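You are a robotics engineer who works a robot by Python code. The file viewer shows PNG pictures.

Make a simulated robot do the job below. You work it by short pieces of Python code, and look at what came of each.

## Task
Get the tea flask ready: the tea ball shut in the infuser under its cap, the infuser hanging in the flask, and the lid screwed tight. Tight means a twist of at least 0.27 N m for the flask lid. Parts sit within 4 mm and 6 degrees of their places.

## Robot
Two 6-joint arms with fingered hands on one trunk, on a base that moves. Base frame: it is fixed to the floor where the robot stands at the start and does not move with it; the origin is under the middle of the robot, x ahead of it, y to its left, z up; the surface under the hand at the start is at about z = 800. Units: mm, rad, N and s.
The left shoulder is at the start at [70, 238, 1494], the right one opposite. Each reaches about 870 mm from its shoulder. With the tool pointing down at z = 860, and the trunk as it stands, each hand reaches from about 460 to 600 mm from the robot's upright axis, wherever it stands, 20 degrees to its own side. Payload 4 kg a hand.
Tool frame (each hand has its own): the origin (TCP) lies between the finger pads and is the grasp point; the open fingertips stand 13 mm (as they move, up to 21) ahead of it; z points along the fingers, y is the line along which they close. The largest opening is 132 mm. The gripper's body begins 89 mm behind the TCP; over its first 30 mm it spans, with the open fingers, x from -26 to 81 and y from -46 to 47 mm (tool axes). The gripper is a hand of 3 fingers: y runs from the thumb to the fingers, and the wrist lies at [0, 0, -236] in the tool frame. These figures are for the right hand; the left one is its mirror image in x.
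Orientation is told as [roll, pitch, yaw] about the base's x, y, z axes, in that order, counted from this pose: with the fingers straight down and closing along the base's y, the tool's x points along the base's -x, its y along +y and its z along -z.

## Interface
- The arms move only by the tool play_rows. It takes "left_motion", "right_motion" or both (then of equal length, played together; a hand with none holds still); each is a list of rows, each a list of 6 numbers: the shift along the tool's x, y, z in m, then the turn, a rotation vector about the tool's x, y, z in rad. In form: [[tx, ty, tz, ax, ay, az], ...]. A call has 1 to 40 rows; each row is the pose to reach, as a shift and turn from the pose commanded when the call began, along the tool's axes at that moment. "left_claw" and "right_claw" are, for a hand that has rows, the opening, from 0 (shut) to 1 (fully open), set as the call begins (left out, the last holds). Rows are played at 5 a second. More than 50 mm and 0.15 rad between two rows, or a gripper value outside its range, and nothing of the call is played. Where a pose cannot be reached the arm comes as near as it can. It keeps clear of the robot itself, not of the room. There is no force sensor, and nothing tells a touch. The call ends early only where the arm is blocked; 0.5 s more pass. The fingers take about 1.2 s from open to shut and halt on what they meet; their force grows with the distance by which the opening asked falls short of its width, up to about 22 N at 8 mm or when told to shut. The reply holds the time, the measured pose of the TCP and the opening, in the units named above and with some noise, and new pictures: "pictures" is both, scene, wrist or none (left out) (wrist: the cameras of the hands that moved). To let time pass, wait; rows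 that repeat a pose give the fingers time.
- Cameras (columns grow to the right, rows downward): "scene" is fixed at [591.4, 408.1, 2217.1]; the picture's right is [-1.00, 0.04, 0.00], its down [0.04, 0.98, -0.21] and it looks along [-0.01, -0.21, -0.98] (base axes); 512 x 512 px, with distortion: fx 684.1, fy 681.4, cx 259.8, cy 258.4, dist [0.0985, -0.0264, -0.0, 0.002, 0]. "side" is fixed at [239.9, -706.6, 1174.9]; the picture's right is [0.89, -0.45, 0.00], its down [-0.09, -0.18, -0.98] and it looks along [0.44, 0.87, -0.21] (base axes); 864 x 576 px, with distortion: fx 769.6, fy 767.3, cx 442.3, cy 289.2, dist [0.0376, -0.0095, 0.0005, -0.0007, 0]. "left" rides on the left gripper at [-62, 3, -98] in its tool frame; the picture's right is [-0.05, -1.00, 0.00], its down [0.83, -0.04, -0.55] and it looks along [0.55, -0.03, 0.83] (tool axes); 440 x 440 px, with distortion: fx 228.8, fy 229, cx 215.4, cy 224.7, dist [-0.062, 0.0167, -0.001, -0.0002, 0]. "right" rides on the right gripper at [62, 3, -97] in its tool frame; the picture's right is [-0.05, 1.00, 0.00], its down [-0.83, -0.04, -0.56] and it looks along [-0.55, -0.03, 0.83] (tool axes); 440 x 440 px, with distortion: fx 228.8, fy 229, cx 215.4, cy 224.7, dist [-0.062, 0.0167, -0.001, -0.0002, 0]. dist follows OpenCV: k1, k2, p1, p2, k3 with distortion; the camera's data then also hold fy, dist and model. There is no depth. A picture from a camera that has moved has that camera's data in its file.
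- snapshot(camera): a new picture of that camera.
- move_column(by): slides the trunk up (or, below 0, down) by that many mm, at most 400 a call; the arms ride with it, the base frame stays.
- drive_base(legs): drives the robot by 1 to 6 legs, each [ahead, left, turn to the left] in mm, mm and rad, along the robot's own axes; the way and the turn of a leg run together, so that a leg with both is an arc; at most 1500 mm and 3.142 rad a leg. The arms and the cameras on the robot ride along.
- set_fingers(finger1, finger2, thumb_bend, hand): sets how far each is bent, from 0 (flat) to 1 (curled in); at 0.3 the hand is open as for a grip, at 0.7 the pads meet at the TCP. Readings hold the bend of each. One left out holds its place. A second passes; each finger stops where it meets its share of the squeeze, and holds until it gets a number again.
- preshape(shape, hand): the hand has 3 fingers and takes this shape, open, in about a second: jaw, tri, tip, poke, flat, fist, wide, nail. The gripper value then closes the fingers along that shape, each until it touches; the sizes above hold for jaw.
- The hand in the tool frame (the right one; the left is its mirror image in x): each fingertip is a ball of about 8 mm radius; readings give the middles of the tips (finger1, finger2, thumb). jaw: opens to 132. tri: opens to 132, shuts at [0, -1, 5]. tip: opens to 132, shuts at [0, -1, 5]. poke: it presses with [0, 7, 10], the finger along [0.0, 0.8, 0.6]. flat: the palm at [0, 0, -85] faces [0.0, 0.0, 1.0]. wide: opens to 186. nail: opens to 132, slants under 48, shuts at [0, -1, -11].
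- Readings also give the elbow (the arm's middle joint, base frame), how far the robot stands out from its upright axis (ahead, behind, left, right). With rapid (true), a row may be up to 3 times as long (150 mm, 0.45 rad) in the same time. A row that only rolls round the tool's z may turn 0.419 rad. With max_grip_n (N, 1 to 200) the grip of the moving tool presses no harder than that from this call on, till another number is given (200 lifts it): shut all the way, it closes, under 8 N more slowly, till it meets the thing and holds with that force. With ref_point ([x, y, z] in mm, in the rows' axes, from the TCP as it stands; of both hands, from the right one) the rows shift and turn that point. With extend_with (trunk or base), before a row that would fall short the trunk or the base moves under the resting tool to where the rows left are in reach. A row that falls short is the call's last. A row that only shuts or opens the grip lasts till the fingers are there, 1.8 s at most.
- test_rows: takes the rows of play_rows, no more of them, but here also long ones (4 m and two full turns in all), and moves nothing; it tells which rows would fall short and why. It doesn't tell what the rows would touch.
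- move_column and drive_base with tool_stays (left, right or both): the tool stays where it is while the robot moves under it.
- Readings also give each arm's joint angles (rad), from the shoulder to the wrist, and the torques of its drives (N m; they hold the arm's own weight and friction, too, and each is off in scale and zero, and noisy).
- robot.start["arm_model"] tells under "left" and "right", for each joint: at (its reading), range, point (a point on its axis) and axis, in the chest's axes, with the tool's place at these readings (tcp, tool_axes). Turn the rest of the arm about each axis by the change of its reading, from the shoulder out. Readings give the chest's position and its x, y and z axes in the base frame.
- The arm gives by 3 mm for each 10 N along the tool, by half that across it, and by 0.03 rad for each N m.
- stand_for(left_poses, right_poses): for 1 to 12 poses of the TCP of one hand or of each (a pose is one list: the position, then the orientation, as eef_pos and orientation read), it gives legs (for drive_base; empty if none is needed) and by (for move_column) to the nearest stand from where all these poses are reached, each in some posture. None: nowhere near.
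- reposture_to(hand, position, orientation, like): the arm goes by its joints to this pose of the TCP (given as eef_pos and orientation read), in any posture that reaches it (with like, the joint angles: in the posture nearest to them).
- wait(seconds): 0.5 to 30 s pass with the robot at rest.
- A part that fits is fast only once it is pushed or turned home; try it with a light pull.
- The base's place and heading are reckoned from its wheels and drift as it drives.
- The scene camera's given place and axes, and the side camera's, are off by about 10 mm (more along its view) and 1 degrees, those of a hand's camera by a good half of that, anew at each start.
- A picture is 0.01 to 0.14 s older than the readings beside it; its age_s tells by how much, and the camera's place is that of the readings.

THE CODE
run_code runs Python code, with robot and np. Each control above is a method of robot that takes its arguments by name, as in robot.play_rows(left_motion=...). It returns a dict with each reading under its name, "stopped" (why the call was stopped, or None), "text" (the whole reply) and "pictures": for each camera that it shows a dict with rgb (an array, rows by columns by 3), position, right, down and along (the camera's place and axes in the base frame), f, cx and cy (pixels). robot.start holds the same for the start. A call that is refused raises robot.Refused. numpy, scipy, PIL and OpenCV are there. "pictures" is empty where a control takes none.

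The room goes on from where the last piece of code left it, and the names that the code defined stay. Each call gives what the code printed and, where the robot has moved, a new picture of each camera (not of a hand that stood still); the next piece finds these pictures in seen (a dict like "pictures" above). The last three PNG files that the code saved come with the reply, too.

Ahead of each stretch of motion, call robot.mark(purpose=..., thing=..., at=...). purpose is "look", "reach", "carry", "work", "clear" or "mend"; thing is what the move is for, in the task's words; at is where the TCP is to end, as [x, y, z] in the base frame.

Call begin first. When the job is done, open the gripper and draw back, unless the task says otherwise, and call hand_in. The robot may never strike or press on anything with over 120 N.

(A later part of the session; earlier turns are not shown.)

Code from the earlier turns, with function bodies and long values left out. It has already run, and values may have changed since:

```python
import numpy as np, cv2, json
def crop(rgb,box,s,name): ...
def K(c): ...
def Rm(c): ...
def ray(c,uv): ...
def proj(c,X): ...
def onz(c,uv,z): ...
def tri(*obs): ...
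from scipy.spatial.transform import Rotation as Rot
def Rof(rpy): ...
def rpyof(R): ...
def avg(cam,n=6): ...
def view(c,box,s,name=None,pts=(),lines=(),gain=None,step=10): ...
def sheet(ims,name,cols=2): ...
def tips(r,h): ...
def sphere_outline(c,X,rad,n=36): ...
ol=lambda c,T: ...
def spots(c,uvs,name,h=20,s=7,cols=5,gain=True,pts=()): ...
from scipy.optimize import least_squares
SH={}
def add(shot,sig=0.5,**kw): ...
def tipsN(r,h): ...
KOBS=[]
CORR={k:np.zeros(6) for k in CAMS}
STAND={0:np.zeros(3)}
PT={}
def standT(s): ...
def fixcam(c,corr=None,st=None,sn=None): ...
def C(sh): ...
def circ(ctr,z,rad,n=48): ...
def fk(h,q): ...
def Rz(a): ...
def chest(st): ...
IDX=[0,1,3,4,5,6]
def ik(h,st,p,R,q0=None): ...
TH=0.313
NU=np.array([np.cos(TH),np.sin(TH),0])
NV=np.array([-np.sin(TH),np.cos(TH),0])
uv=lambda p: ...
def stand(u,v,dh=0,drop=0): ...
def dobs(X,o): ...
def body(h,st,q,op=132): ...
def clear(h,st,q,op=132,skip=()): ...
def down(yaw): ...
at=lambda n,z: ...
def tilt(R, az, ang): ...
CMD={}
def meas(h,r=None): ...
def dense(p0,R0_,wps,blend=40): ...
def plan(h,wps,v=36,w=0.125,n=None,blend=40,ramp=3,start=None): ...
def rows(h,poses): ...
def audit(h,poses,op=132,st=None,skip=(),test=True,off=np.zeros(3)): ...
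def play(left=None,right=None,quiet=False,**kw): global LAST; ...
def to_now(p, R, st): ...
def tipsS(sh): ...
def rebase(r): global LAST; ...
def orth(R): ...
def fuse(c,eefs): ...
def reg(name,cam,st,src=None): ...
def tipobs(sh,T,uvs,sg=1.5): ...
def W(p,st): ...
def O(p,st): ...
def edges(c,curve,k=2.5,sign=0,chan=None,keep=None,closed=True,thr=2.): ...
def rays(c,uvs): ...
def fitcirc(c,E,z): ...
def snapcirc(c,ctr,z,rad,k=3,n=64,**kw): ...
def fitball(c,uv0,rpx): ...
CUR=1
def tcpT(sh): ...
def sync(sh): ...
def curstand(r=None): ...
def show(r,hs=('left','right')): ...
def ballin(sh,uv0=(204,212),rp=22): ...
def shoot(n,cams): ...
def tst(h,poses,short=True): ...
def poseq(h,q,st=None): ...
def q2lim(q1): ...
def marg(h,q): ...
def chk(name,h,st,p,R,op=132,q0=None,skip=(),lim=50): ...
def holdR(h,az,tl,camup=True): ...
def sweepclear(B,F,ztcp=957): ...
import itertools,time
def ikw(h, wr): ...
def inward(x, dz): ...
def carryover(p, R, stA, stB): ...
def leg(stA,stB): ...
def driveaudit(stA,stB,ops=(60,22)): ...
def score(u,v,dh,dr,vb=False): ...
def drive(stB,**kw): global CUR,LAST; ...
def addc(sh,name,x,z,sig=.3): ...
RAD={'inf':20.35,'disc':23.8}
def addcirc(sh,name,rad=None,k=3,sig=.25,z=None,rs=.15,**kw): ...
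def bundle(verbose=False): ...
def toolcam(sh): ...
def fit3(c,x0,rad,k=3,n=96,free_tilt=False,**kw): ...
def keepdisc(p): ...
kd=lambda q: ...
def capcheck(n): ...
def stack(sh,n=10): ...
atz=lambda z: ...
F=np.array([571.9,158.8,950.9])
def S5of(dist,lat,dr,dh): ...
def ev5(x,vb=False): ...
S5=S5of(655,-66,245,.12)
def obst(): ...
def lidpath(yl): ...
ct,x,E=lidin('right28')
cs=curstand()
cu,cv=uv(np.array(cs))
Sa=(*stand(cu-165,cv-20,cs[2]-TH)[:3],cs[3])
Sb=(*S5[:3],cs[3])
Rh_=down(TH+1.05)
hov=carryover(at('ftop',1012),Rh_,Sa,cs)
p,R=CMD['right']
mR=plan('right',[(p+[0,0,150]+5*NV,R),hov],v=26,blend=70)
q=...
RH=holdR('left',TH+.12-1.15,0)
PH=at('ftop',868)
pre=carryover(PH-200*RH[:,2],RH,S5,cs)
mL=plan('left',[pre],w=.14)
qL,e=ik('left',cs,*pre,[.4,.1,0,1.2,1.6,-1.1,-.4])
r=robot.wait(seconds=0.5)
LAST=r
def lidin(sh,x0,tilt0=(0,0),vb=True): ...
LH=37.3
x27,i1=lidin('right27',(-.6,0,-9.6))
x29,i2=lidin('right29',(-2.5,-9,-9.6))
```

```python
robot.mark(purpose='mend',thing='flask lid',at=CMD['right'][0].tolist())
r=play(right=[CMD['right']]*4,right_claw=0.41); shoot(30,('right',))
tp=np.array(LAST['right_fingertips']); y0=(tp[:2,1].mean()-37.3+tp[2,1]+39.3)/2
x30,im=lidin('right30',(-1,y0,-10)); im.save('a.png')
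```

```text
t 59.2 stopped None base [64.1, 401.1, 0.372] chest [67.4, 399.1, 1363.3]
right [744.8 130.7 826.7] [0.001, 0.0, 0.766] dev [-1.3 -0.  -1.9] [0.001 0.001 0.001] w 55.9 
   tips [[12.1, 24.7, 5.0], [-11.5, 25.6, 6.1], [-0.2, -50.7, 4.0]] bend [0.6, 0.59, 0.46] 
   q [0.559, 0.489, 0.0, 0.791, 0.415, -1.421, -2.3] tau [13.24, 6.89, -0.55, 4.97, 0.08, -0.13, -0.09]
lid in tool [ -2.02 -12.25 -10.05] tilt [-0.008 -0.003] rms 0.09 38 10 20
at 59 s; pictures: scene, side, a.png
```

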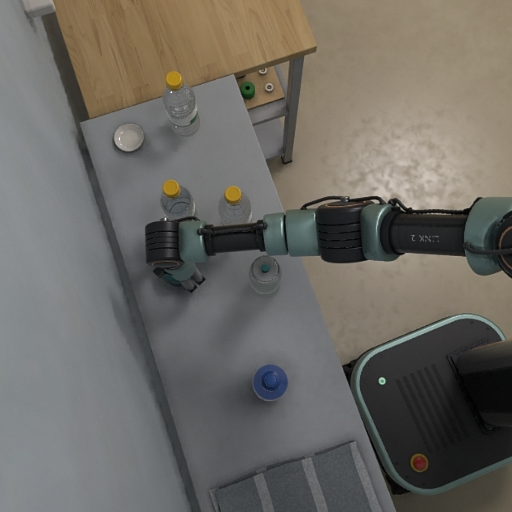

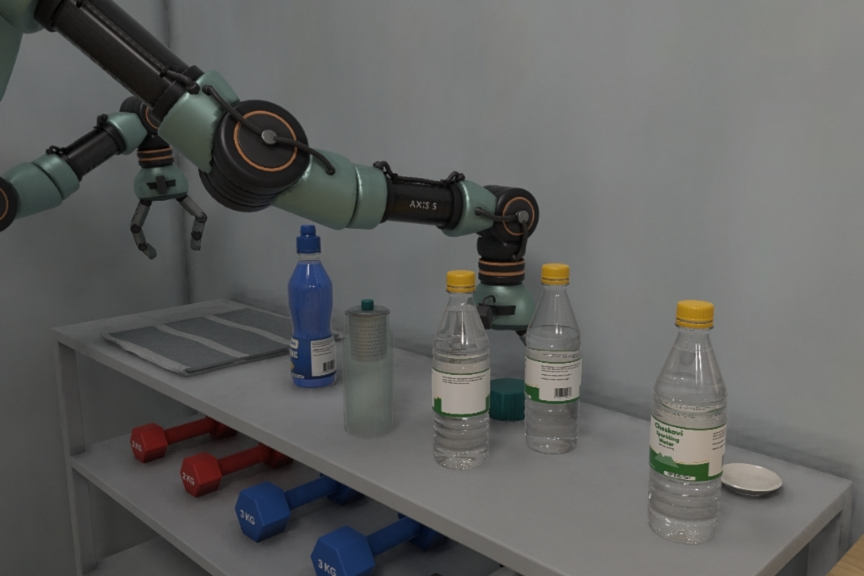

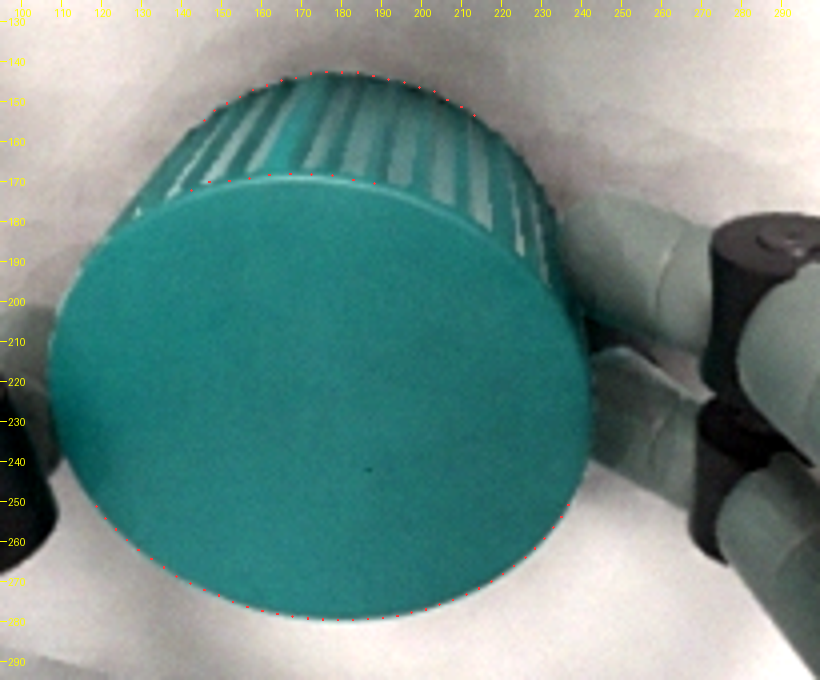

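```python
LID=np.array([-2.,-12.3,-10.05])
def lidpose(z,yaw,c=None):  # TCP height z with the lid over point c
    R_=down(yaw); c=F if c is None else c; o=R_@LID; return np.array([c[0]-o[0],c[1]-o[1],z]),R_
Sa=(*stand(cu-180,cv-25,cs[2]-TH)[:3],cs[3]); Sm=(*stand(-45,285,cs[2]-TH+.01)[:3],cs[3])
HY=TH+1.2; hv=lidpose(1008,HY); hov=carryover(*hv,Sa,cs); print('hover',uv(hov[0]))
p,R=CMD['right']; mL=plan('left',[pre],w=.14)
mR=plan('right',[(p+[0,0,150]+5*NV,R),hov],v=24,blend=70); audit('right',mR,70)
q=np.array([.5,.5,0,1.2,.5,-1.9,-2.6])
for A,B in((Sa,Sm),(Sm,Sb),(Sb,S5)):
  for t in np.linspace(0,1,5):
    s=tuple(np.array(A)*(1-t)+np.array(B)*t); q,e=ik('right',s,*hv,q); print('  ',round(t,2),round(e,1),q[IDX].round(2),round(q[1]-q2lim(q[0]),2),{k:v for k,v in clear('right',s,q,70).items() if v[0]<45})
m=mR; driveaudit(cs,Sa,(100,70))
for yw in np.arange(1.65,-4.3,-.8):
    q,e=ik('right',S5,*lidpose(960,TH+yw),q); print(round(yw,2),round(e,1),q[IDX].round(2),round(q[1]-q2lim(q[0]),2),{k:v for k,v in clear('right',S5,q,64,['flask']).items() if v[0]<45})
```

```text
hover [760.82171766   2.5813175 ]
right 15 rows; ik err 2.6 qmin [ 0.52  0.41  0.8   0.38 -2.01 -2.77] qmax [ 0.58  0.58  1.42  0.5  -1.44 -2.2 ] {'b1': (34, 'cam', 0), 'b2': (33, 'cam', 0), 'wall': (36, 'finger', 14)}
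   every row is in reach
   0.0 2.6 [ 0.58  0.41  1.42  0.38 -2.01 -2.77] 0.65 {'flask': (30, 'finger')}
   0.25 0.7 [ 0.62  0.36  1.37  0.32 -2.01 -2.78] 0.62 {'flask': (30, 'finger')}
   0.5 0.0 [ 0.66  0.32  1.33  0.28 -2.   -2.79] 0.59 {'flask': (30, 'finger')}
   0.75 0.0 [ 0.7   0.28  1.27  0.24 -1.98 -2.79] 0.56 {'flask': (30, 'finger')}
   1.0 0.0 [ 0.73  0.25  1.21  0.2  -1.96 -2.79] 0.54 {'flask': (30, 'finger')}
   0.0 0.0 [ 0.73  0.25  1.21  0.2  -1.96 -2.79] 0.54 {'flask': (30, 'finger')}
   0.25 0.0 [ 0.74  0.09  1.23  0.07 -1.98 -2.72] 0.38 {'flask': (30, 'finger')}
   0.5 0.0 [ 0.77 -0.07  1.18 -0.05 -1.95 -2.65] 0.23 {'flask': (30, 'finger')}
   0.75 0.0 [ 0.83 -0.21  1.04 -0.15 -1.89 -2.55] 0.11 {'flask': (30, 'finger')}
   1.0 0.0 [ 0.96 -0.32  0.79 -0.18 -1.77 -2.43] 0.02 {'flask': (30, 'finger')}
   0.0 0.0 [ 0.96 -0.32  0.79 -0.18 -1.77 -2.43] 0.02 {'flask': (30, 'finger')}
   0.25 0.0 [ 0.98 -0.32  0.84 -0.18 -1.84 -2.43] 0.02 {'flask': (30, 'finger')}
   0.5 0.0 [ 1.01 -0.33  0.87 -0.18 -1.9  -2.43] 0.02 {'flask': (30, 'finger')}
   0.75 0.0 [ 1.05 -0.33  0.89 -0.17 -1.96 -2.43] 0.03 {'flask': (30, 'finger')}
   1.0 1.5 [ 1.1  -0.33  0.88 -0.16 -2.01 -2.42] 0.04 {'flask': (31, 'finger')}
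drive left {}
drive right {'flask': (22, 'finger'), 'wall': (36, 'finger')}
1.65 0.0 [ 1.01 -0.32  0.9  -0.18 -1.93 -2.89] 0.03 {}
0.85 0.0 [ 1.04 -0.33  0.85 -0.18 -1.91 -2.07] 0.03 {}
0.05 0.0 [ 1.09 -0.33  0.75 -0.16 -1.86 -1.25] 0.04 {}
-0.75 0.0 [ 1.14 -0.31  0.65 -0.13 -1.82 -0.45] 0.06 {}
-1.55 0.0 [ 1.16 -0.29  0.63 -0.12 -1.8   0.34] 0.08 {}
-2.35 0.0 [ 1.12 -0.28  0.7  -0.13 -1.84  1.12] 0.09 {}
-3.15 0.0 [ 1.07 -0.29  0.81 -0.14 -1.89  1.91] 0.08 {'b1': (44, 'finger')}
-3.95 0.0 [ 1.02 -0.3   0.88 -0.17 -1.93  2.7 ] 0.05 {}
at 59 s; pictures: scene, side
```

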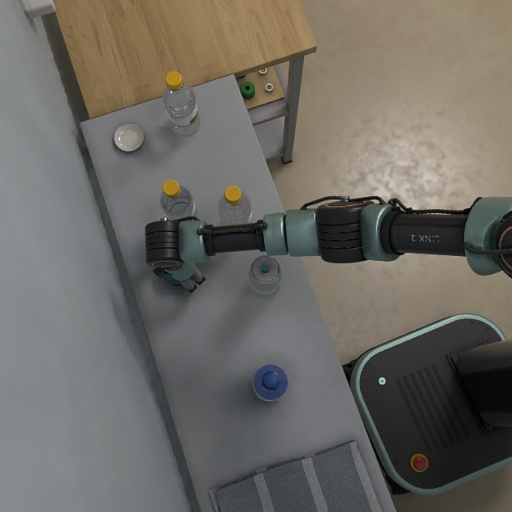

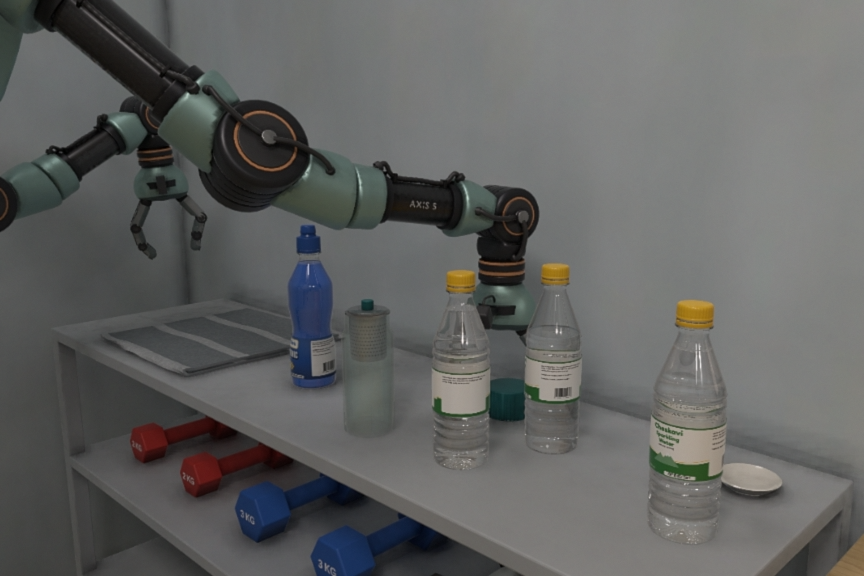

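```python
def ev5(x,vb=False):
    dist,lat,dr,az,tl,z=x; dh=.12; s=S5of(dist,lat,dr,dh); M=[]
    for zz,yw in((1008,1.2),(1003,1.65),(960,.85),(958,-1.4)):
        q,e=ik('right',s,*lidpose(zz,TH+yw),[1.1,-.2,0,.8,0,-1.9,-1.2-yw]); M+=[-e/5 if e>.2 else 9,(q[1]-q2lim(q[0]))/.05,(q[3]-.2)/.25,(2.007-abs(q[5]))/.04]
        if vb: print('screw',q[IDX].round(2),round(e,1),round(q[1]-q2lim(q[0]),2))
    Rh=holdR('left',TH+dh+az,tl)
    q,e=ik('left',s,at('ftop',z),Rh,[.7,-.1,0,.6,1.6,-1.1,-.4]); M+=[-e/5 if e>.2 else 9,(q[1]-q2lim(q[0]))/.05,(q[3]-.2)/.25]
    sw=sweepclear(body('left',s,q,64),F,958); M.append((sw[0]-8)/15)
    if vb: print('hold',q[IDX].round(2),round(e,1),round(q[1]-q2lim(q[0]),2),clear('left',s,q,95,['flask']),sw)
    return min(M)
res=[(ev5(x),x) for x in itertools.product((655,662,670),(-75,-88),(215,230,245),(-1.05,-1.15),(0,.08),(870,))]
res.sort(key=lambda x:-x[0])
for x in res[:8]: print(round(x[0],2),x[1])
ev5(res[0][1],True)
```

```text
1.0 (662, -75, 215, -1.05, 0.08, 870)
0.94 (670, -88, 230, -1.05, 0, 870)
0.94 (662, -75, 215, -1.05, 0, 870)
0.91 (662, -75, 230, -1.05, 0, 870)
0.91 (662, -75, 230, -1.15, 0.08, 870)
0.86 (662, -88, 215, -1.05, 0.08, 870)
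0.84 (670, -88, 230, -1.05, 0.08, 870)
0.84 (662, -75, 230, -1.05, 0.08, 870)
screw [ 1.07 -0.31  0.85 -0.16 -1.94 -2.44] 0.0 0.06
screw [ 1.06 -0.3   0.87 -0.16 -1.94 -2.9 ] 0.0 0.06
screw [ 1.03 -0.3   0.78 -0.16 -1.83 -2.08] 0.0 0.05
screw [ 1.18 -0.27  0.5  -0.1  -1.69  0.19] 0.0 0.1
hold [ 0.56 -0.18  0.64  1.59 -0.91 -0.39] 0.0 0.06 {'b1': (76, 'finger'), 'b2': (178, 'finger'), 'b3': (326, 'finger'), 'blue': (82, 'finger'), 'wall': (211, 'finger')} (33, 'cam')
at 59 s; pictures: none, as the robot has not moved
```

```python
S5=S5of(664,-76,222,.12); Sb=(*S5[:3],cs[3]); RH=holdR('left',TH+.12-1.07,.04); PH=at('ftop',870)
Sa=(*stand(cu-194,cv-25,cs[2]-TH)[:3],cs[3]); Sm=(*stand(-50,290,cs[2]-TH+.01)[:3],cs[3])
hv=lidpose(1009,HY); hov=carryover(*hv,Sa,cs); pre=carryover(PH-190*RH[:,2],RH,S5,cs); print(uv(hov[0]),uv(pre[0]),pre[0][2],uv(np.array(S5)))
mL=plan('left',[pre],w=.14); p,R=CMD['right']; mR=plan('right',[(p+[0,0,150]+5*NV,R),hov],n=len(mL),v=24,blend=70)
audit('right',mR,70); audit('left',mL,100)
t=robot.test_rows(left_motion=rows('left',mL),right_motion=rows('right',mR))['text']; print(t[:100])
if t.startswith('every'):
    robot.mark(purpose='carry',thing='flask lid',at=lidpose(960,HY)[0].tolist())
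    r=play(left=mL,right=mR,left_claw=0.7,right_claw=0.355); shoot(31,('right','side'))
    x31,im=lidin('right31',LID); sheet([im,view(C('side31'),(380,215,500,320),6,gain=True)],'a.png')
```

```text
[774.82171766   2.5813175 ] [750.48407422 485.91082138] 969.8979734954603 [-75.31254803 -29.04705402]
right 20 rows; ik err 0.0 qmin [ 0.53  0.38  0.79  0.33 -2.   -2.8 ] qmax [ 0.63  0.58  1.35  0.5  -1.43 -2.2 ] {'b1': (34, 'cam', 0), 'b2': (33, 'cam', 0), 'wall': (22, 'finger', 19)}
   every row is in reach
left 20 rows; ik err 0.0 qmin [-0.18 -0.17  1.26 -0.14 -1.96 -0.14] qmax [ 0.21  0.14  2.08  1.73 -0.77  2.61] {'wall': (50, 'finger', 19)}
   left hand would fall short: row 5, 6, 7, 8, 9, 10, 11, 12, 13, 14, 15, 16, 17, 18, 19, 20 (row 5: the arm would meet the robot's body; short by 7.0 mm and 0.105 rad; another posture of the arm reaches the last pose; with extend_with the robot looks for a place from which the rows are in reach)
left hand would fall short: row 5, 6, 7, 8, 9, 10, 11, 12, 13, 14, 15, 16, 17, 18, 19, 20 (row 5: th
at 59 s; pictures: scene, side
```

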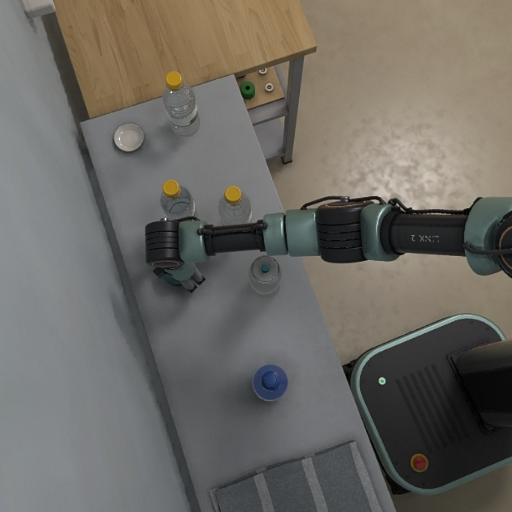

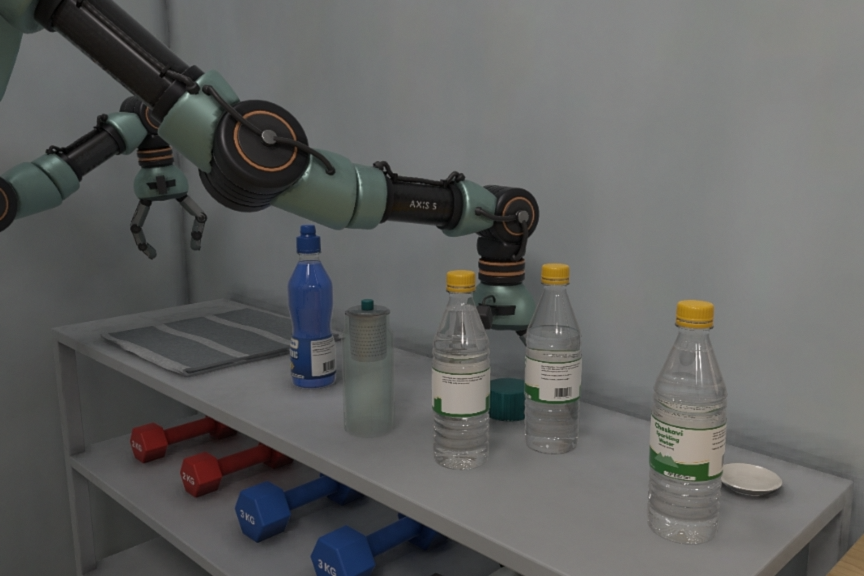

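```python
def jplan(h,tgt,qseed,n):
    st=curstand(); qa,_=ik(h,st,*CMD[h],LAST[h+'_joint angles']); qb,e=ik(h,st,*tgt,qseed); assert e<.5
    k=np.arange(n); pr=np.minimum(1,np.minimum((k+1)/4.,(n-k)/4.)); u=np.cumsum(pr)/pr.sum()
    P=[poseq(h,qa+(qb-qa)*t,st) for t in u]; Q=[CMD[h]]+P
    print('max step',max(np.linalg.norm(a[0]-b[0]) for a,b in zip(Q,Q[1:])).round(1),max(Rot.from_matrix(a[1].T@b[1]).magnitude() for a,b in zip(Q,Q[1:])).round(3),'zmin',min(x[0][2] for x in P).round(),'umax',max(x[0]@NU for x in P).round())
    return P
mL=jplan('left',pre,[.2,.1,0,1.2,1.7,-1.2,-.2],22); mR=plan('right',[(p+[0,0,150]+5*NV,R),hov],n=len(mL),v=24,blend=70)
audit('left',mL,100,test=False)
t=robot.test_rows(left_motion=rows('left',mL),right_motion=rows('right',mR))['text']; print(t[:200])
if t.startswith('every'):
    robot.mark(purpose='carry',thing='flask lid',at=lidpose(960,HY)[0].tolist())
    r=play(left=mL,right=mR,left_claw=0.7,right_claw=0.355); shoot(31,('right','side'))
    x31,im=lidin('right31',LID); sheet([im,view(C('side31'),(380,215,500,320),6,gain=True)],'a.png')
```

```text
Traceback (most recent call last):
  File "code65", line 8, in <module>
    mL=jplan('left',pre,[.2,.1,0,1.2,1.7,-1.2,-.2],22); mR=plan('right',[(p+[0,0,150]+5*NV,R),hov],n=len(mL),v=24,blend=70)
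  File "code65", line 6, in jplan
    print('max step',max(np.linalg.norm(a[0]-b[0]) for a,b in zip(Q,Q[1:])).round(1),max(Rot.from_matrix(a[1].T@b[1]).magnitude() for a,b in zip(Q,Q[1:])).round(3),'zmin',min(x[0][2] for x in P).round(),'umax',max(x[0]@NU for x in P).round())
                                                                                     ^^^^^^^^^^^^^^^^^^^^^^^^^^^^^^^^^^^^^^^^^^^^^^^^^^^^^^^^^^^^^^^^^^^^^^^^^^^
AttributeError: 'float' object has no attribute 'round'
at 59 s; pictures: none, as the robot has not moved
```

```python
def jplan(h,tgt,qseed,n):
    st=curstand(); qa,_=ik(h,st,*CMD[h],LAST[h+'_joint angles']); qb,e=ik(h,st,*tgt,qseed); assert e<.5
    k=np.arange(n); pr=np.minimum(1,np.minimum((k+1)/4.,(n-k)/4.)); u=np.cumsum(pr)/pr.sum()
    P=[poseq(h,qa+(qb-qa)*t,st) for t in u]; P=[(a,orth(b)) for a,b in P]; Q=[CMD[h]]+P
    ms=(max(np.linalg.norm(a[0]-b[0]) for a,b in zip(Q,Q[1:])),max(Rot.from_matrix(a[1].T@b[1]).magnitude() for a,b in zip(Q,Q[1:])))
    print('max step',np.round(ms,3),'z',np.round([min(x[0][2] for x in P),max(x[0][2] for x in P)]),'umax',round(max(x[0]@NU for x in P)))
    return P,ms
for n in range(20,34):
    mL,ms=jplan('left',pre,[.2,.1,0,1.2,1.7,-1.2,-.2],n)
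    if ms[1]<.145: break
mR=plan('right',[(p+[0,0,150]+5*NV,R),hov],n=len(mL),v=24,blend=70)
audit('left',mL,100,test=False)
t=robot.test_rows(left_motion=rows('left',mL),right_motion=rows('right',mR))['text']; print(t[:200])
if t.startswith('every') and min(x[0][2] for x in mL)>900 and max(x[0]@NU for x in mL)<785:
    robot.mark(purpose='carry',thing='flask lid',at=lidpose(960,HY)[0].tolist())
    r=play(left=mL,right=mR,left_claw=0.7,right_claw=0.355); shoot(31,('right','side'))
    x31,im=lidin('right31',LID); sheet([im,view(C('side31'),(380,215,500,320),6,gain=True)],'a.png')
```

```text
max step [20.662  0.212] z [918. 970.] umax 750
max step [19.622  0.201] z [918. 970.] umax 750
max step [18.679  0.191] z [919. 970.] umax 750
max step [17.821  0.182] z [918. 970.] umax 750
max step [17.036  0.174] z [918. 970.] umax 750
max step [16.316  0.166] z [919. 970.] umax 750
max step [15.654  0.159] z [918. 970.] umax 750
max step [15.043  0.153] z [919. 970.] umax 750
max step [14.477  0.147] z [918. 970.] umax 750
max step [13.951  0.142] z [918. 970.] umax 750
left 29 rows; ik err 0.0 qmin [ 0.16 -0.1   1.26 -0.1  -1.97 -0.14] qmax [ 0.22  0.13  1.87  1.73 -1.11  2.61] {'wall': (50, 'finger', 28)}
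every row is in reach
left fingertips at the last pose, as now bent (base frame): [[593.0, 716.0, 982.0], [592.0, 717.0, 958.0], [543.0, 659.0, 970.0]]
right fingertips at the last pose, as now bent (
t 66.1 stopped None base [64.1, 401.1, 0.372] chest [68.6, 400.3, 1364.7]
left [563.6 694.5 971.1] [-0.061, -1.531, -0.636] dev [-0.8  1.1  1.2] [-0.002  0.001  0.001] w 91.1 
   tips [[-11.9, 54.0, 5.5], [12.7, 53.9, 4.7], [0.0, -54.8, 3.8]] bend [0.42, 0.42, 0.43] 
   q [0.161, 0.131, 0.0, 1.264, 1.73, -1.114, -0.141] tau [10.53, 0.78, -0.05, 6.25, 0.73, -0.07, 0.08]
right [ 736.6  242.3 1008. ] [-0.003, 0.0, 1.508] dev [ 0.2  1.2 -1. ] [-0.    -0.003 -0.004] w 53.2 
   tips [[11.7, 22.9, 4.8], [-11.5, 25.6, 6.1], [-0.1, -46.7, 3.6]] bend [0.61, 0.6, 0.48] 
   q [0.616, 0.394, 0.0, 1.372, 0.351, -1.995, -2.786] tau [14.53, 4.78, -0.46, 5.03, 0.01, -0.11, -0.07]
lid in tool [ -2.43 -11.85 -10.48] tilt [-0.019  0.005] rms 0.14 38 8 20
at 66 s; pictures: scene, right, left, side, a.png
```

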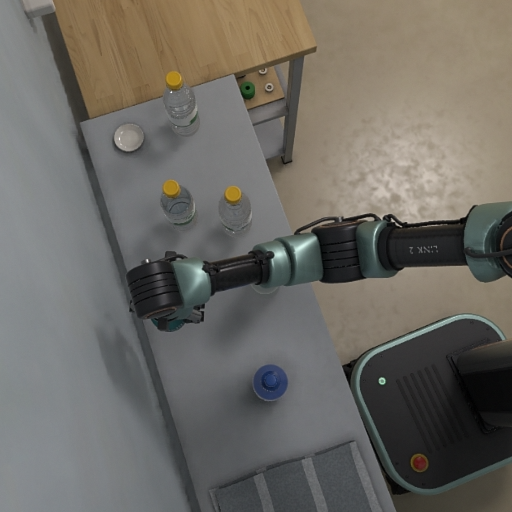

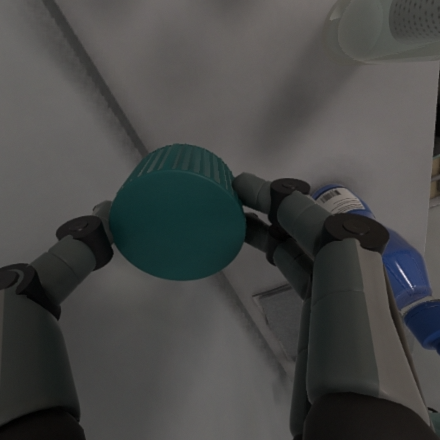

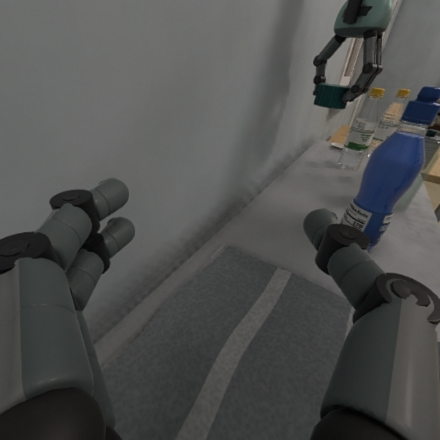

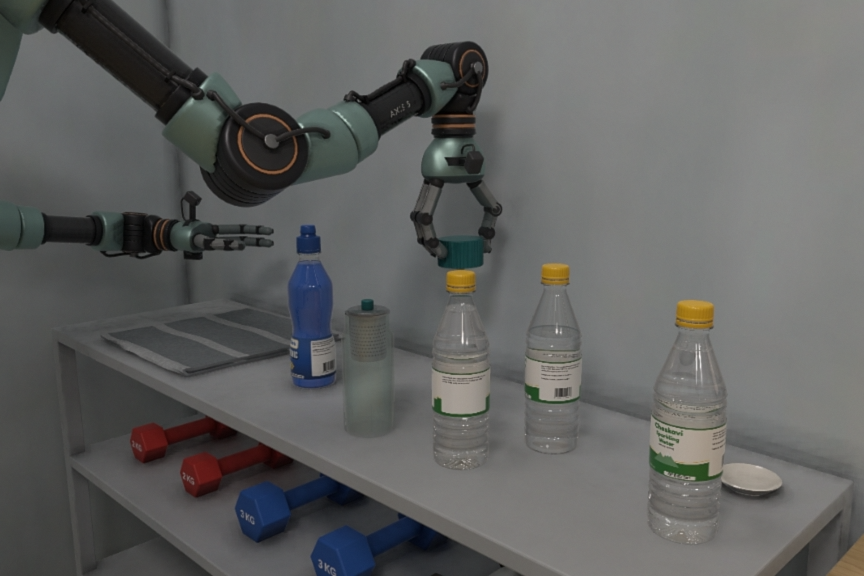

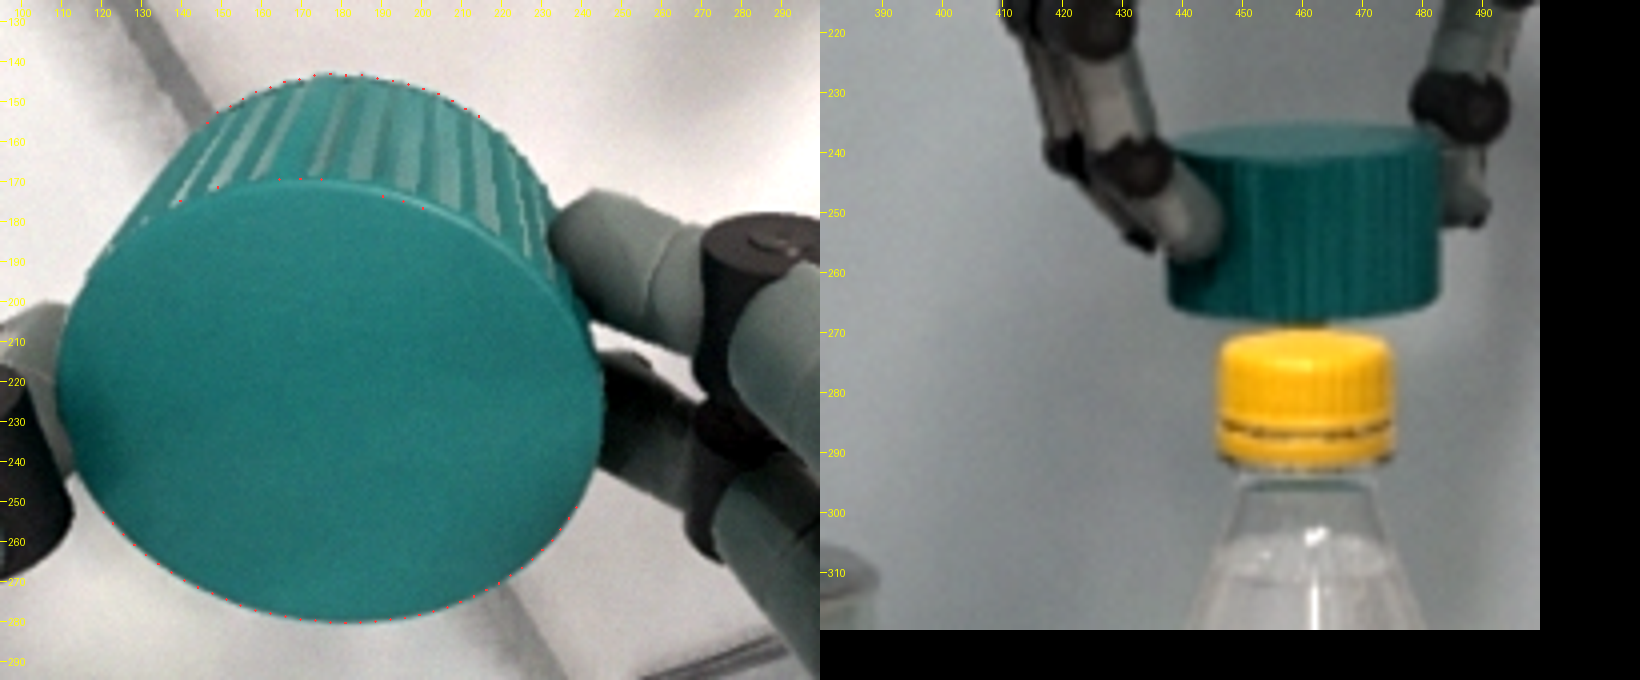

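```python
qL=np.array(LAST['left_joint angles']); qR=np.array(LAST['right_joint angles']); cs=curstand(); Sa=(*Sa[:3],cs[3])
def ride(h,q,A,B,op):
    worst={}
    for t in np.linspace(0,1,14):
        for k,v in clear(h,tuple(np.array(A)*(1-t)+np.array(B)*t),q,op).items():
            if k not in worst or v[0]<worst[k][0]: worst[k]=v
    print(h,{k:v for k,v in worst.items() if v[0]<100}); return min(v[0] for v in worst.values())
c_=[ride('right',qR,cs,Sa,70)]+[ride('left',qL,A,B,92) for A,B in((cs,Sa),(Sa,Sm),(Sm,Sb),(Sb,S5))]
if min(c_)>15:
    robot.mark(purpose='carry',thing='flask lid',at=lidpose(960,HY)[0].tolist())
    r=drive(Sa); shoot(32,('right','side','left'))
```

```text
right {'flask': (25, 'finger'), 'wall': (24, 'finger')}
left {'wall': (52, 'finger')}
left {}
left {'blue': (76, 'finger')}
left {'blue': (80, 'finger')}
t 68.3 stopped None base [-112.8, 313.9, 0.376] chest [-107.1, 313.2, 1364.2]
left [387.8 611.4 969.8] [0.008, -1.533, -0.701] dev [0. 0. 0.] [0. 0. 0.] w 91.1 
   tips [[-11.9, 54.0, 5.5], [12.7, 53.9, 4.7], [0.0, -54.8, 3.8]] bend [0.42, 0.42, 0.43] 
   q [0.161, 0.131, 0.0, 1.26, 1.731, -1.112, -0.148] tau [10.62, 0.61, -0.03, 5.8, 0.84, -0.2, -0.01]
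right [ 562.2  158.6 1007.1] [-0.003, 0.0, 1.51] dev [0. 0. 0.] [0. 0. 0.] w 53.2 
   tips [[11.7, 22.9, 4.8], [-11.5, 25.6, 6.1], [-0.1, -46.7, 3.6]] bend [0.61, 0.6, 0.48] 
   q [0.618, 0.394, 0.0, 1.37, 0.349, -1.995, -2.786] tau [15.0, 4.03, -0.48, 4.95, -0.06, -0.03, -0.13]
[-196.74307322963887, -14.058432645882554, 0.0] [ -8.41115875 332.5882098 ] (np.float64(-110.41114765208292), np.float64(313.8391998555429), np.float64(0.3771971356752556), np.float64(128.79999999999995))
at 68 s; pictures: scene, right, left, side
```

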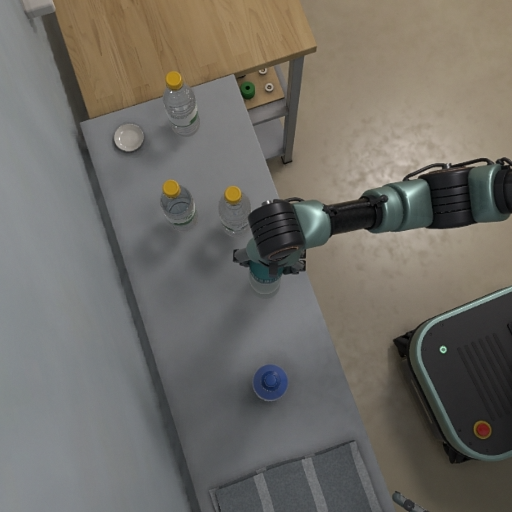

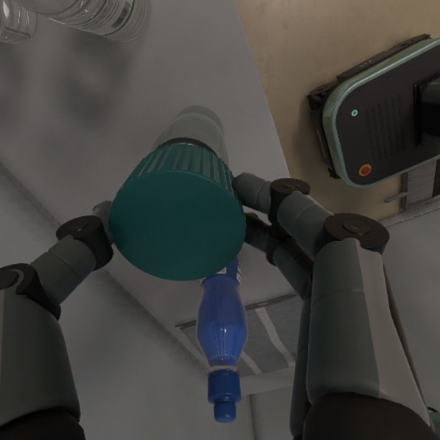

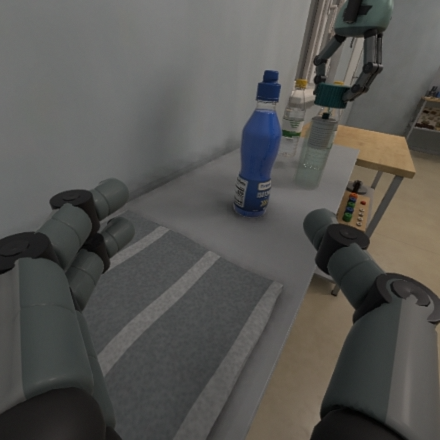

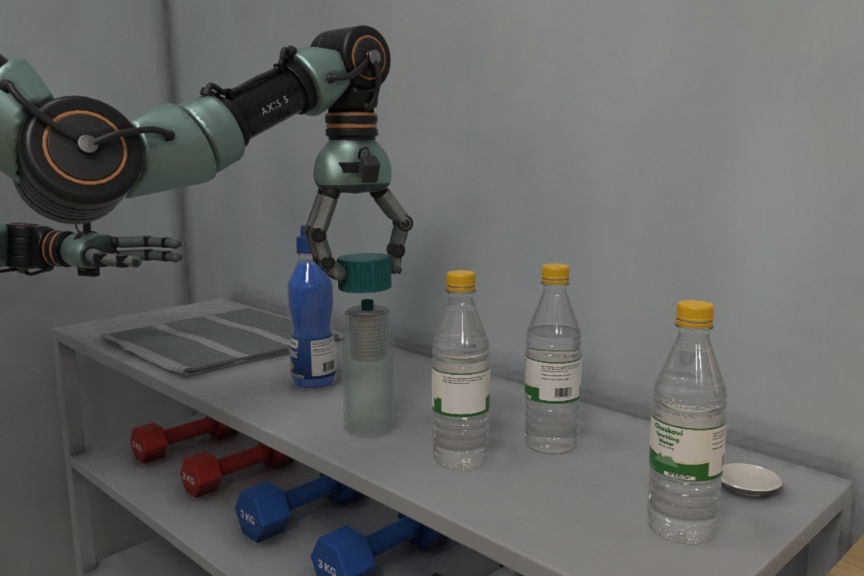

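```python
cs=curstand(); Sb=(*S5[:3],cs[3]); Sm=(*stand(-48,295,cs[2]-TH+.006)[:3],cs[3])
def stays(path):
    q=np.array(LAST['right_joint angles']); o=[]
    for A,B in zip(path,path[1:]):
        for t in np.linspace(0,1,7):
            q,e=ik('right',tuple(np.array(A)*(1-t)+np.array(B)*t),*CMD['right'],q); o.append((e,q[5],q[1]-q2lim(q[0]),q[6]))
    o=np.array(o); print('err %.1f pitch %.3f q2m %.2f q7 %.2f'%(o[:,0].max(),o[:,1].min(),o[:,2].min(),o[:,3].min())); return o[:,0].max()<.3 and o[:,1].min()>-2.0
one=stays([cs,Sb]); two=stays([cs,Sm,Sb])
legs=[leg(cs,Sb)] if one else [leg(cs,Sm),leg(Sm,Sb)]; print(legs)
robot.mark(purpose='reach',thing='flask',at=PH.tolist())
r=robot.drive_base(legs=legs,tool_stays='right'); LAST=r; STAND[CUR+1]=STAND[CUR].copy(); CUR+=1
def recmd():
    for h in('left','right'):
        p,R=meas(h); CMD[h]=(W(p,CUR),standT(STAND[CUR])[0]@R)
show(r); recmd(); print(uv(np.array(curstand())),curstand()); shoot(33,('right','side','left','scene'))
```

```text
err 1.7 pitch -2.007 q2m 0.06 q7 -2.79
err 0.0 pitch -1.991 q2m 0.06 q7 -2.81
[[-42.02347669287531, -34.84517492006171, 0.006000000000000005], [-57.96511014485468, -320.02246108016203, 0.0498028643247444]]
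t 76.7 stopped None base [-68.6, -39.4, 0.437] chest [-62.6, -33.9, 1364.3]
left [414.6 288.9 968.4] [-0.017, -1.532, -0.622] dev [  26.9 -322.5   -1.4] [-0.     0.001  0.054] w 91.1 
   tips [[-11.9, 54.0, 5.5], [12.7, 53.9, 4.7], [0.0, -54.8, 3.8]] bend [0.42, 0.42, 0.43] 
   q [0.159, 0.131, 0.0, 1.264, 1.731, -1.112, -0.147] tau [9.78, 1.2, -0.04, 6.36, 0.83, -0.13, 0.04]
right [ 558.   174.  1009.2] [-0.004, 0.001, 1.51] dev [-4.2 15.4  2.1] [-0.001 -0.001  0.   ] w 52.8 
   tips [[11.7, 22.9, 4.8], [-11.5, 25.6, 6.1], [-0.1, -46.7, 3.6]] bend [0.61, 0.6, 0.48] 
   q [0.981, -0.288, 0.0, 0.759, -0.166, -1.751, -2.435] tau [17.78, -3.81, -0.54, 5.84, -0.04, -0.21, -0.11]
[-72.46067684 -11.60330601] (np.float64(-65.36728697405673), np.float64(-33.35122475543027), np.float64(0.4381971356752556), np.float64(128.70000000000005))
at 77 s; pictures: scene, right, left, side
```

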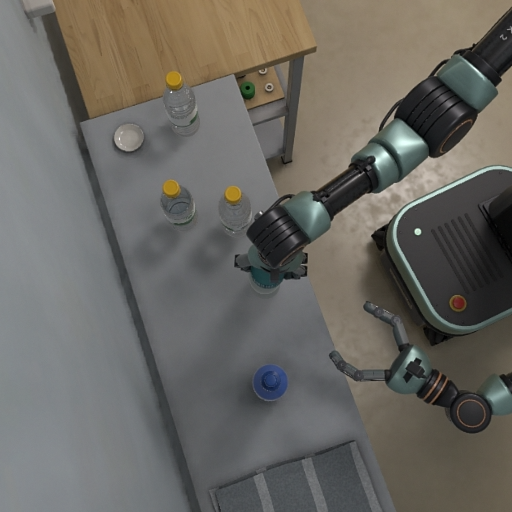

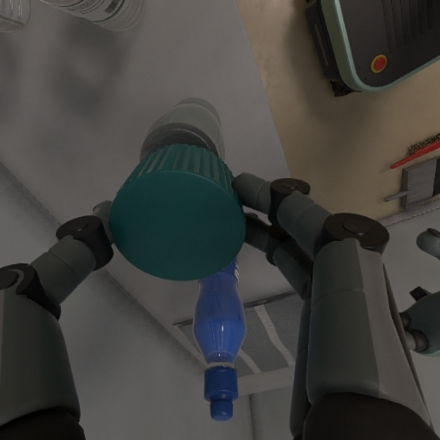

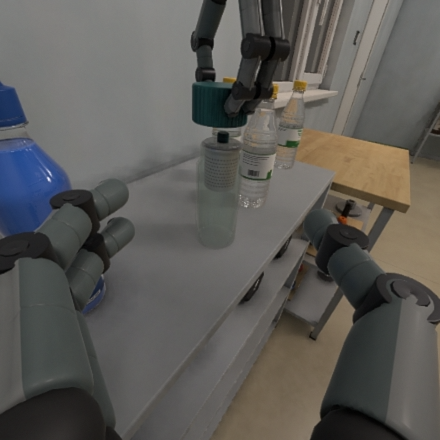

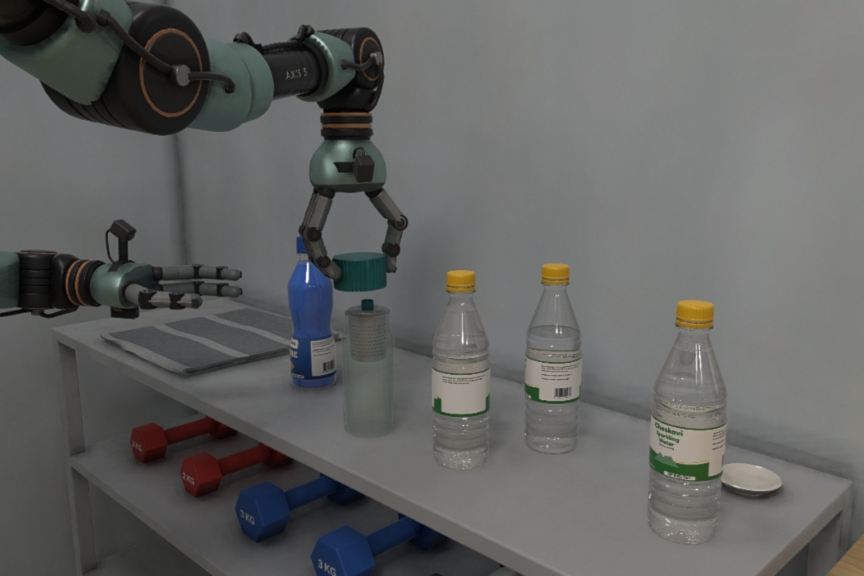

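```python
def marks(sh): c=C(sh); return [proj(c,PT[k]) for k in PT if (PT[k]-c['position'])@c['along']>50]
def tipsT(sh): p,R=tcpT(sh); return p+SH[sh][0]['tips']@R.T
TLs=tipsT('left33')
sheet([view(C('left33'),(185,70,315,200),6,gain=True,pts=marks('left33')),view(C('right33'),(185,360,265,435),9,gain=True,pts=marks('right33')),
view(C('scene33'),(320,290,400,375),9,gain=True,lines=ol(C('scene33'),TLs)),view(C('side33'),(165,250,255,320),8,gain=True,lines=ol(C('side33'),TLs))],'a.png')
sheet([view(C('right32'),(185,360,265,435),9,gain=True,pts=marks('right32')),view(C('left32'),(250,55,350,155),7,gain=True,pts=marks('left32'))],'b.png')
```

```text
at 77 s; pictures: a.png, b.png
```

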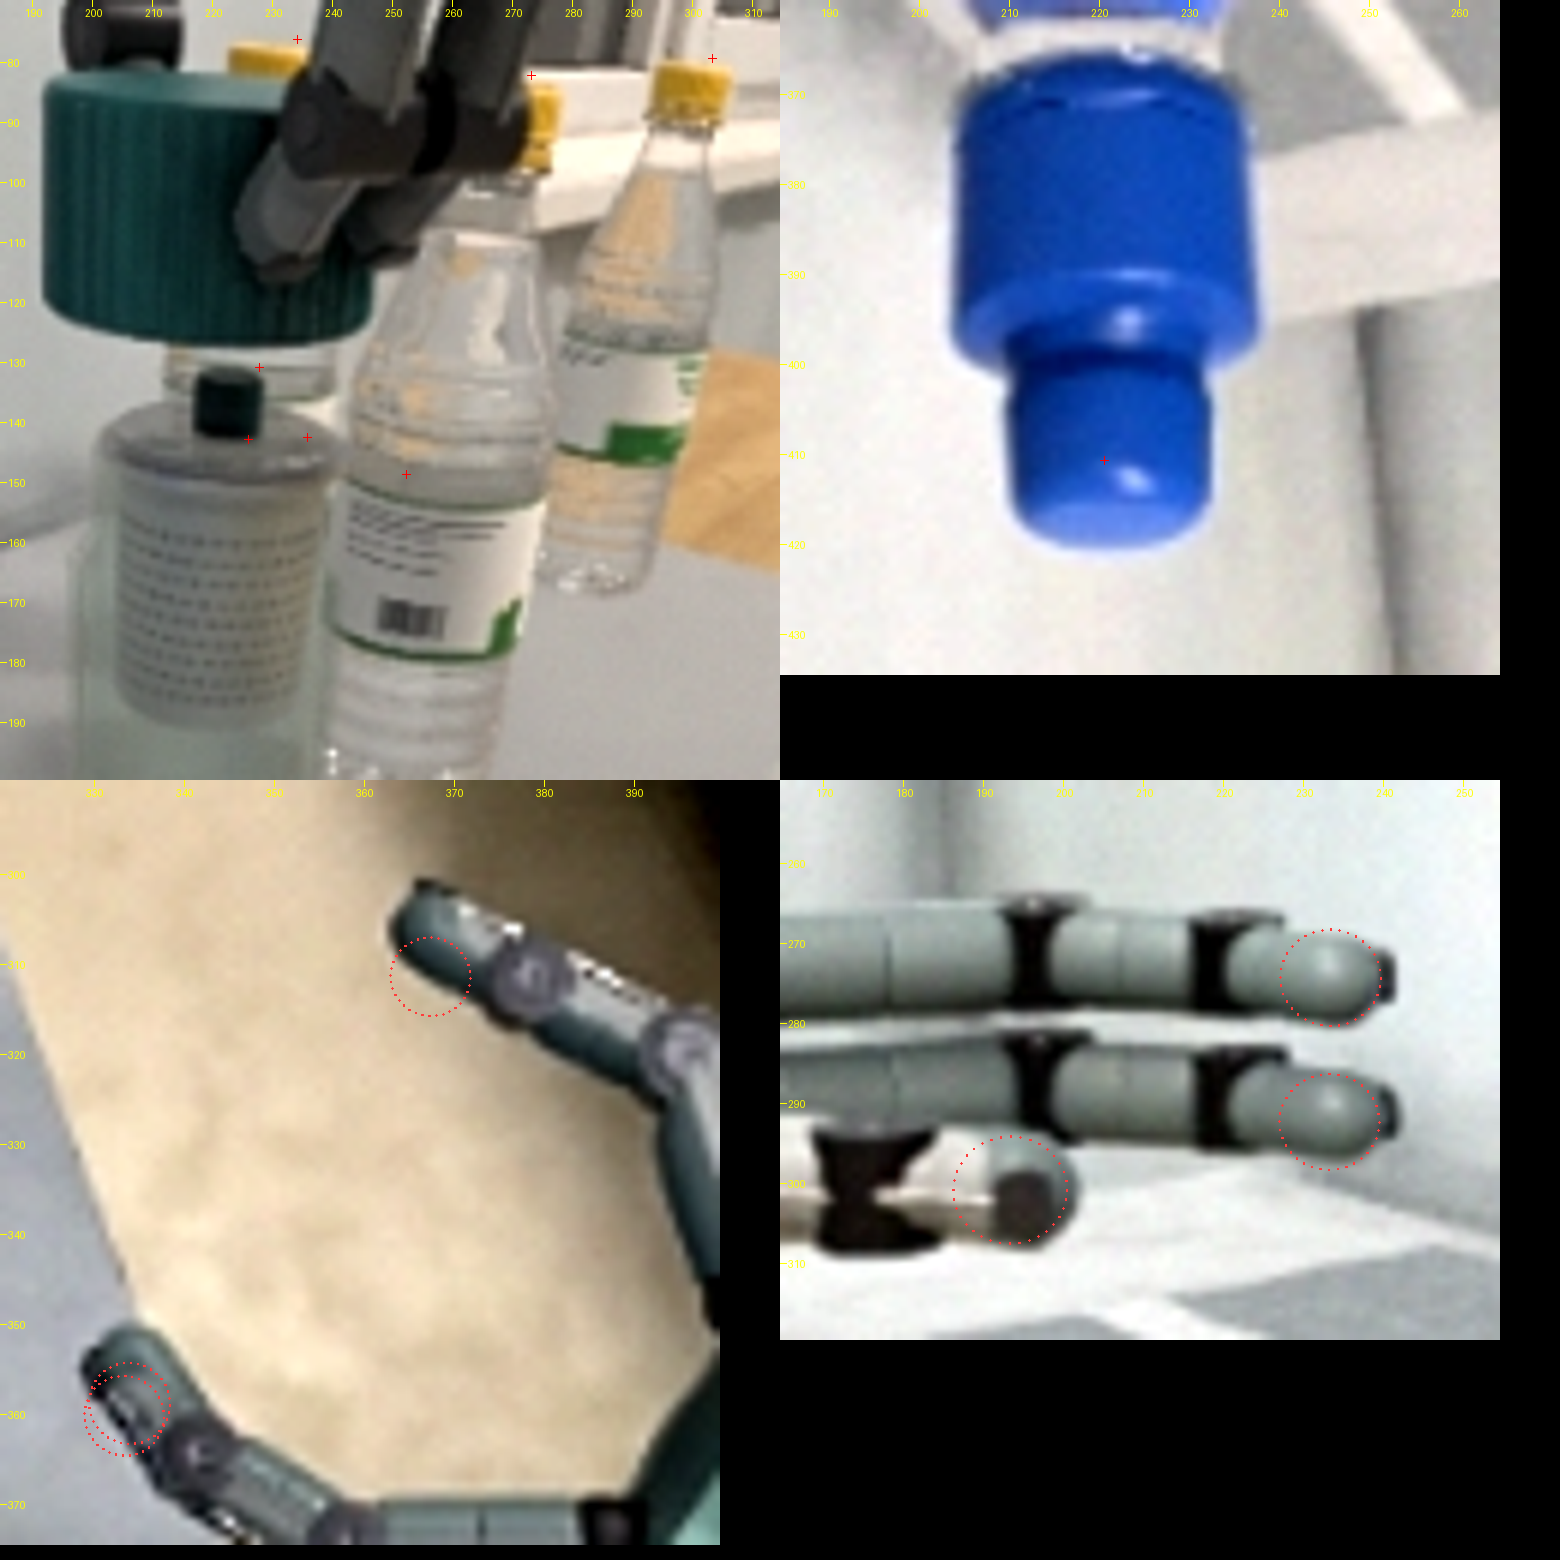

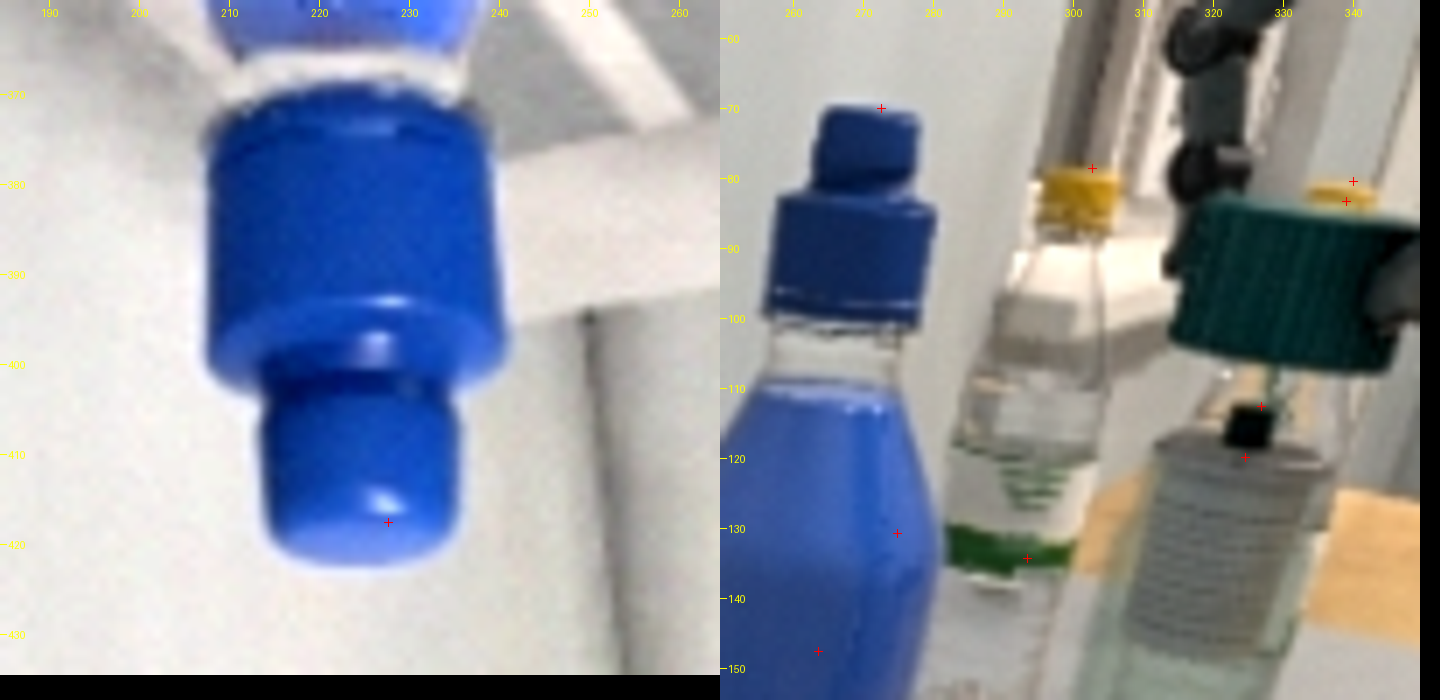

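```python
add('left33',knob2=(222.8,131.7,.5),b3=(300.1,80.8,.6),b2=(229.8,78.2,1)); add('right33',blue=(221.3,417,.7))
add('left32',blue=(270.7,70.6,.5),b2=(301.3,79.3,.6),knob2=(325.2,112.9,.6)); add('right32',blue=(224.6,419.3,.7))
p,R=SH['left33'][0]['tcp']; To=p+SH['left33'][0]['tips']@R.T
for sh,X,u in(('scene33',To[2],(367.2,305.8)),('scene33',To[0],(334,354.7)),('side33',To[0],(233.3,274.6)),('side33',To[1],(233.5,291.5)),('side33',To[2],(194.8,301))): KOBS.append((sh,X,CUR,np.array(u),.8))
bundle(); print({k:v.round(1) for k,v in STAND.items()},CORR['left'].round(1),PT['knob2'],PT['ftop']); sync('left33'); sync('right33')
cs=curstand(); d=Rz(-cs[2])@(F-[cs[0],cs[1],0]); print('flask rel',d.round(),cs[2]-TH)
for dr in(215,222,230,238): print(dr,round(ev5((d[0],d[1],dr,-1.07,.04,870)),2),round(ev5((d[0],d[1],dr,-1.15,.04,870)),2))
ev5((d[0],d[1],225,-1.07,.04,870),True)
```

```text
{0: array([0., 0., 0.]), 1: array([ 2.2,  3.3, -1.4]), 2: array([-0.4,  3.6, -1.2]), 3: array([-0.4,  3.5,  1.7]), 4: array([-3.4,  2.8,  1.1]), 5: array([-1.3, -4.4,  0.1])} [ 3.9 -6.6 -9.1 -0.1 -0.9 -1.8] [572.49503934 157.12887751 965.55854926] [572.09702348 159.07096556 950.59598726]
sync left [414.4 281.8 968.2] [-0.051 -1.534 -0.588] moved [-0.3 -7.1 -0.2]
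sync right [ 557.   166.3 1008.3] [-0.003  0.002  1.509] moved [-1.  -7.7 -0.9]
flask rel [662. -90. 951.] 0.12414820386746556
215 0.95 -0.9
222 0.89 -0.3
230 0.53 0.53
238 0.17 0.17
screw [ 1.07 -0.28  0.89 -0.15 -1.98 -2.46] 0.0 0.08
screw [ 1.06 -0.27  0.9  -0.15 -1.98 -2.92] 0.0 0.09
screw [ 1.02 -0.28  0.82 -0.15 -1.87 -2.1 ] 0.0 0.07
screw [ 1.15 -0.25  0.58 -0.1  -1.74  0.16] 0.0 0.12
hold [ 0.6  -0.2   0.56  1.65 -0.93 -0.46] 0.0 0.05 {'b1': (77, 'finger'), 'b2': (179, 'finger'), 'b3': (327, 'finger'), 'blue': (82, 'hand'), 'wall': (211, 'finger')} (37, 'cam')
at 77 s; pictures: none, as the robot has not moved
```

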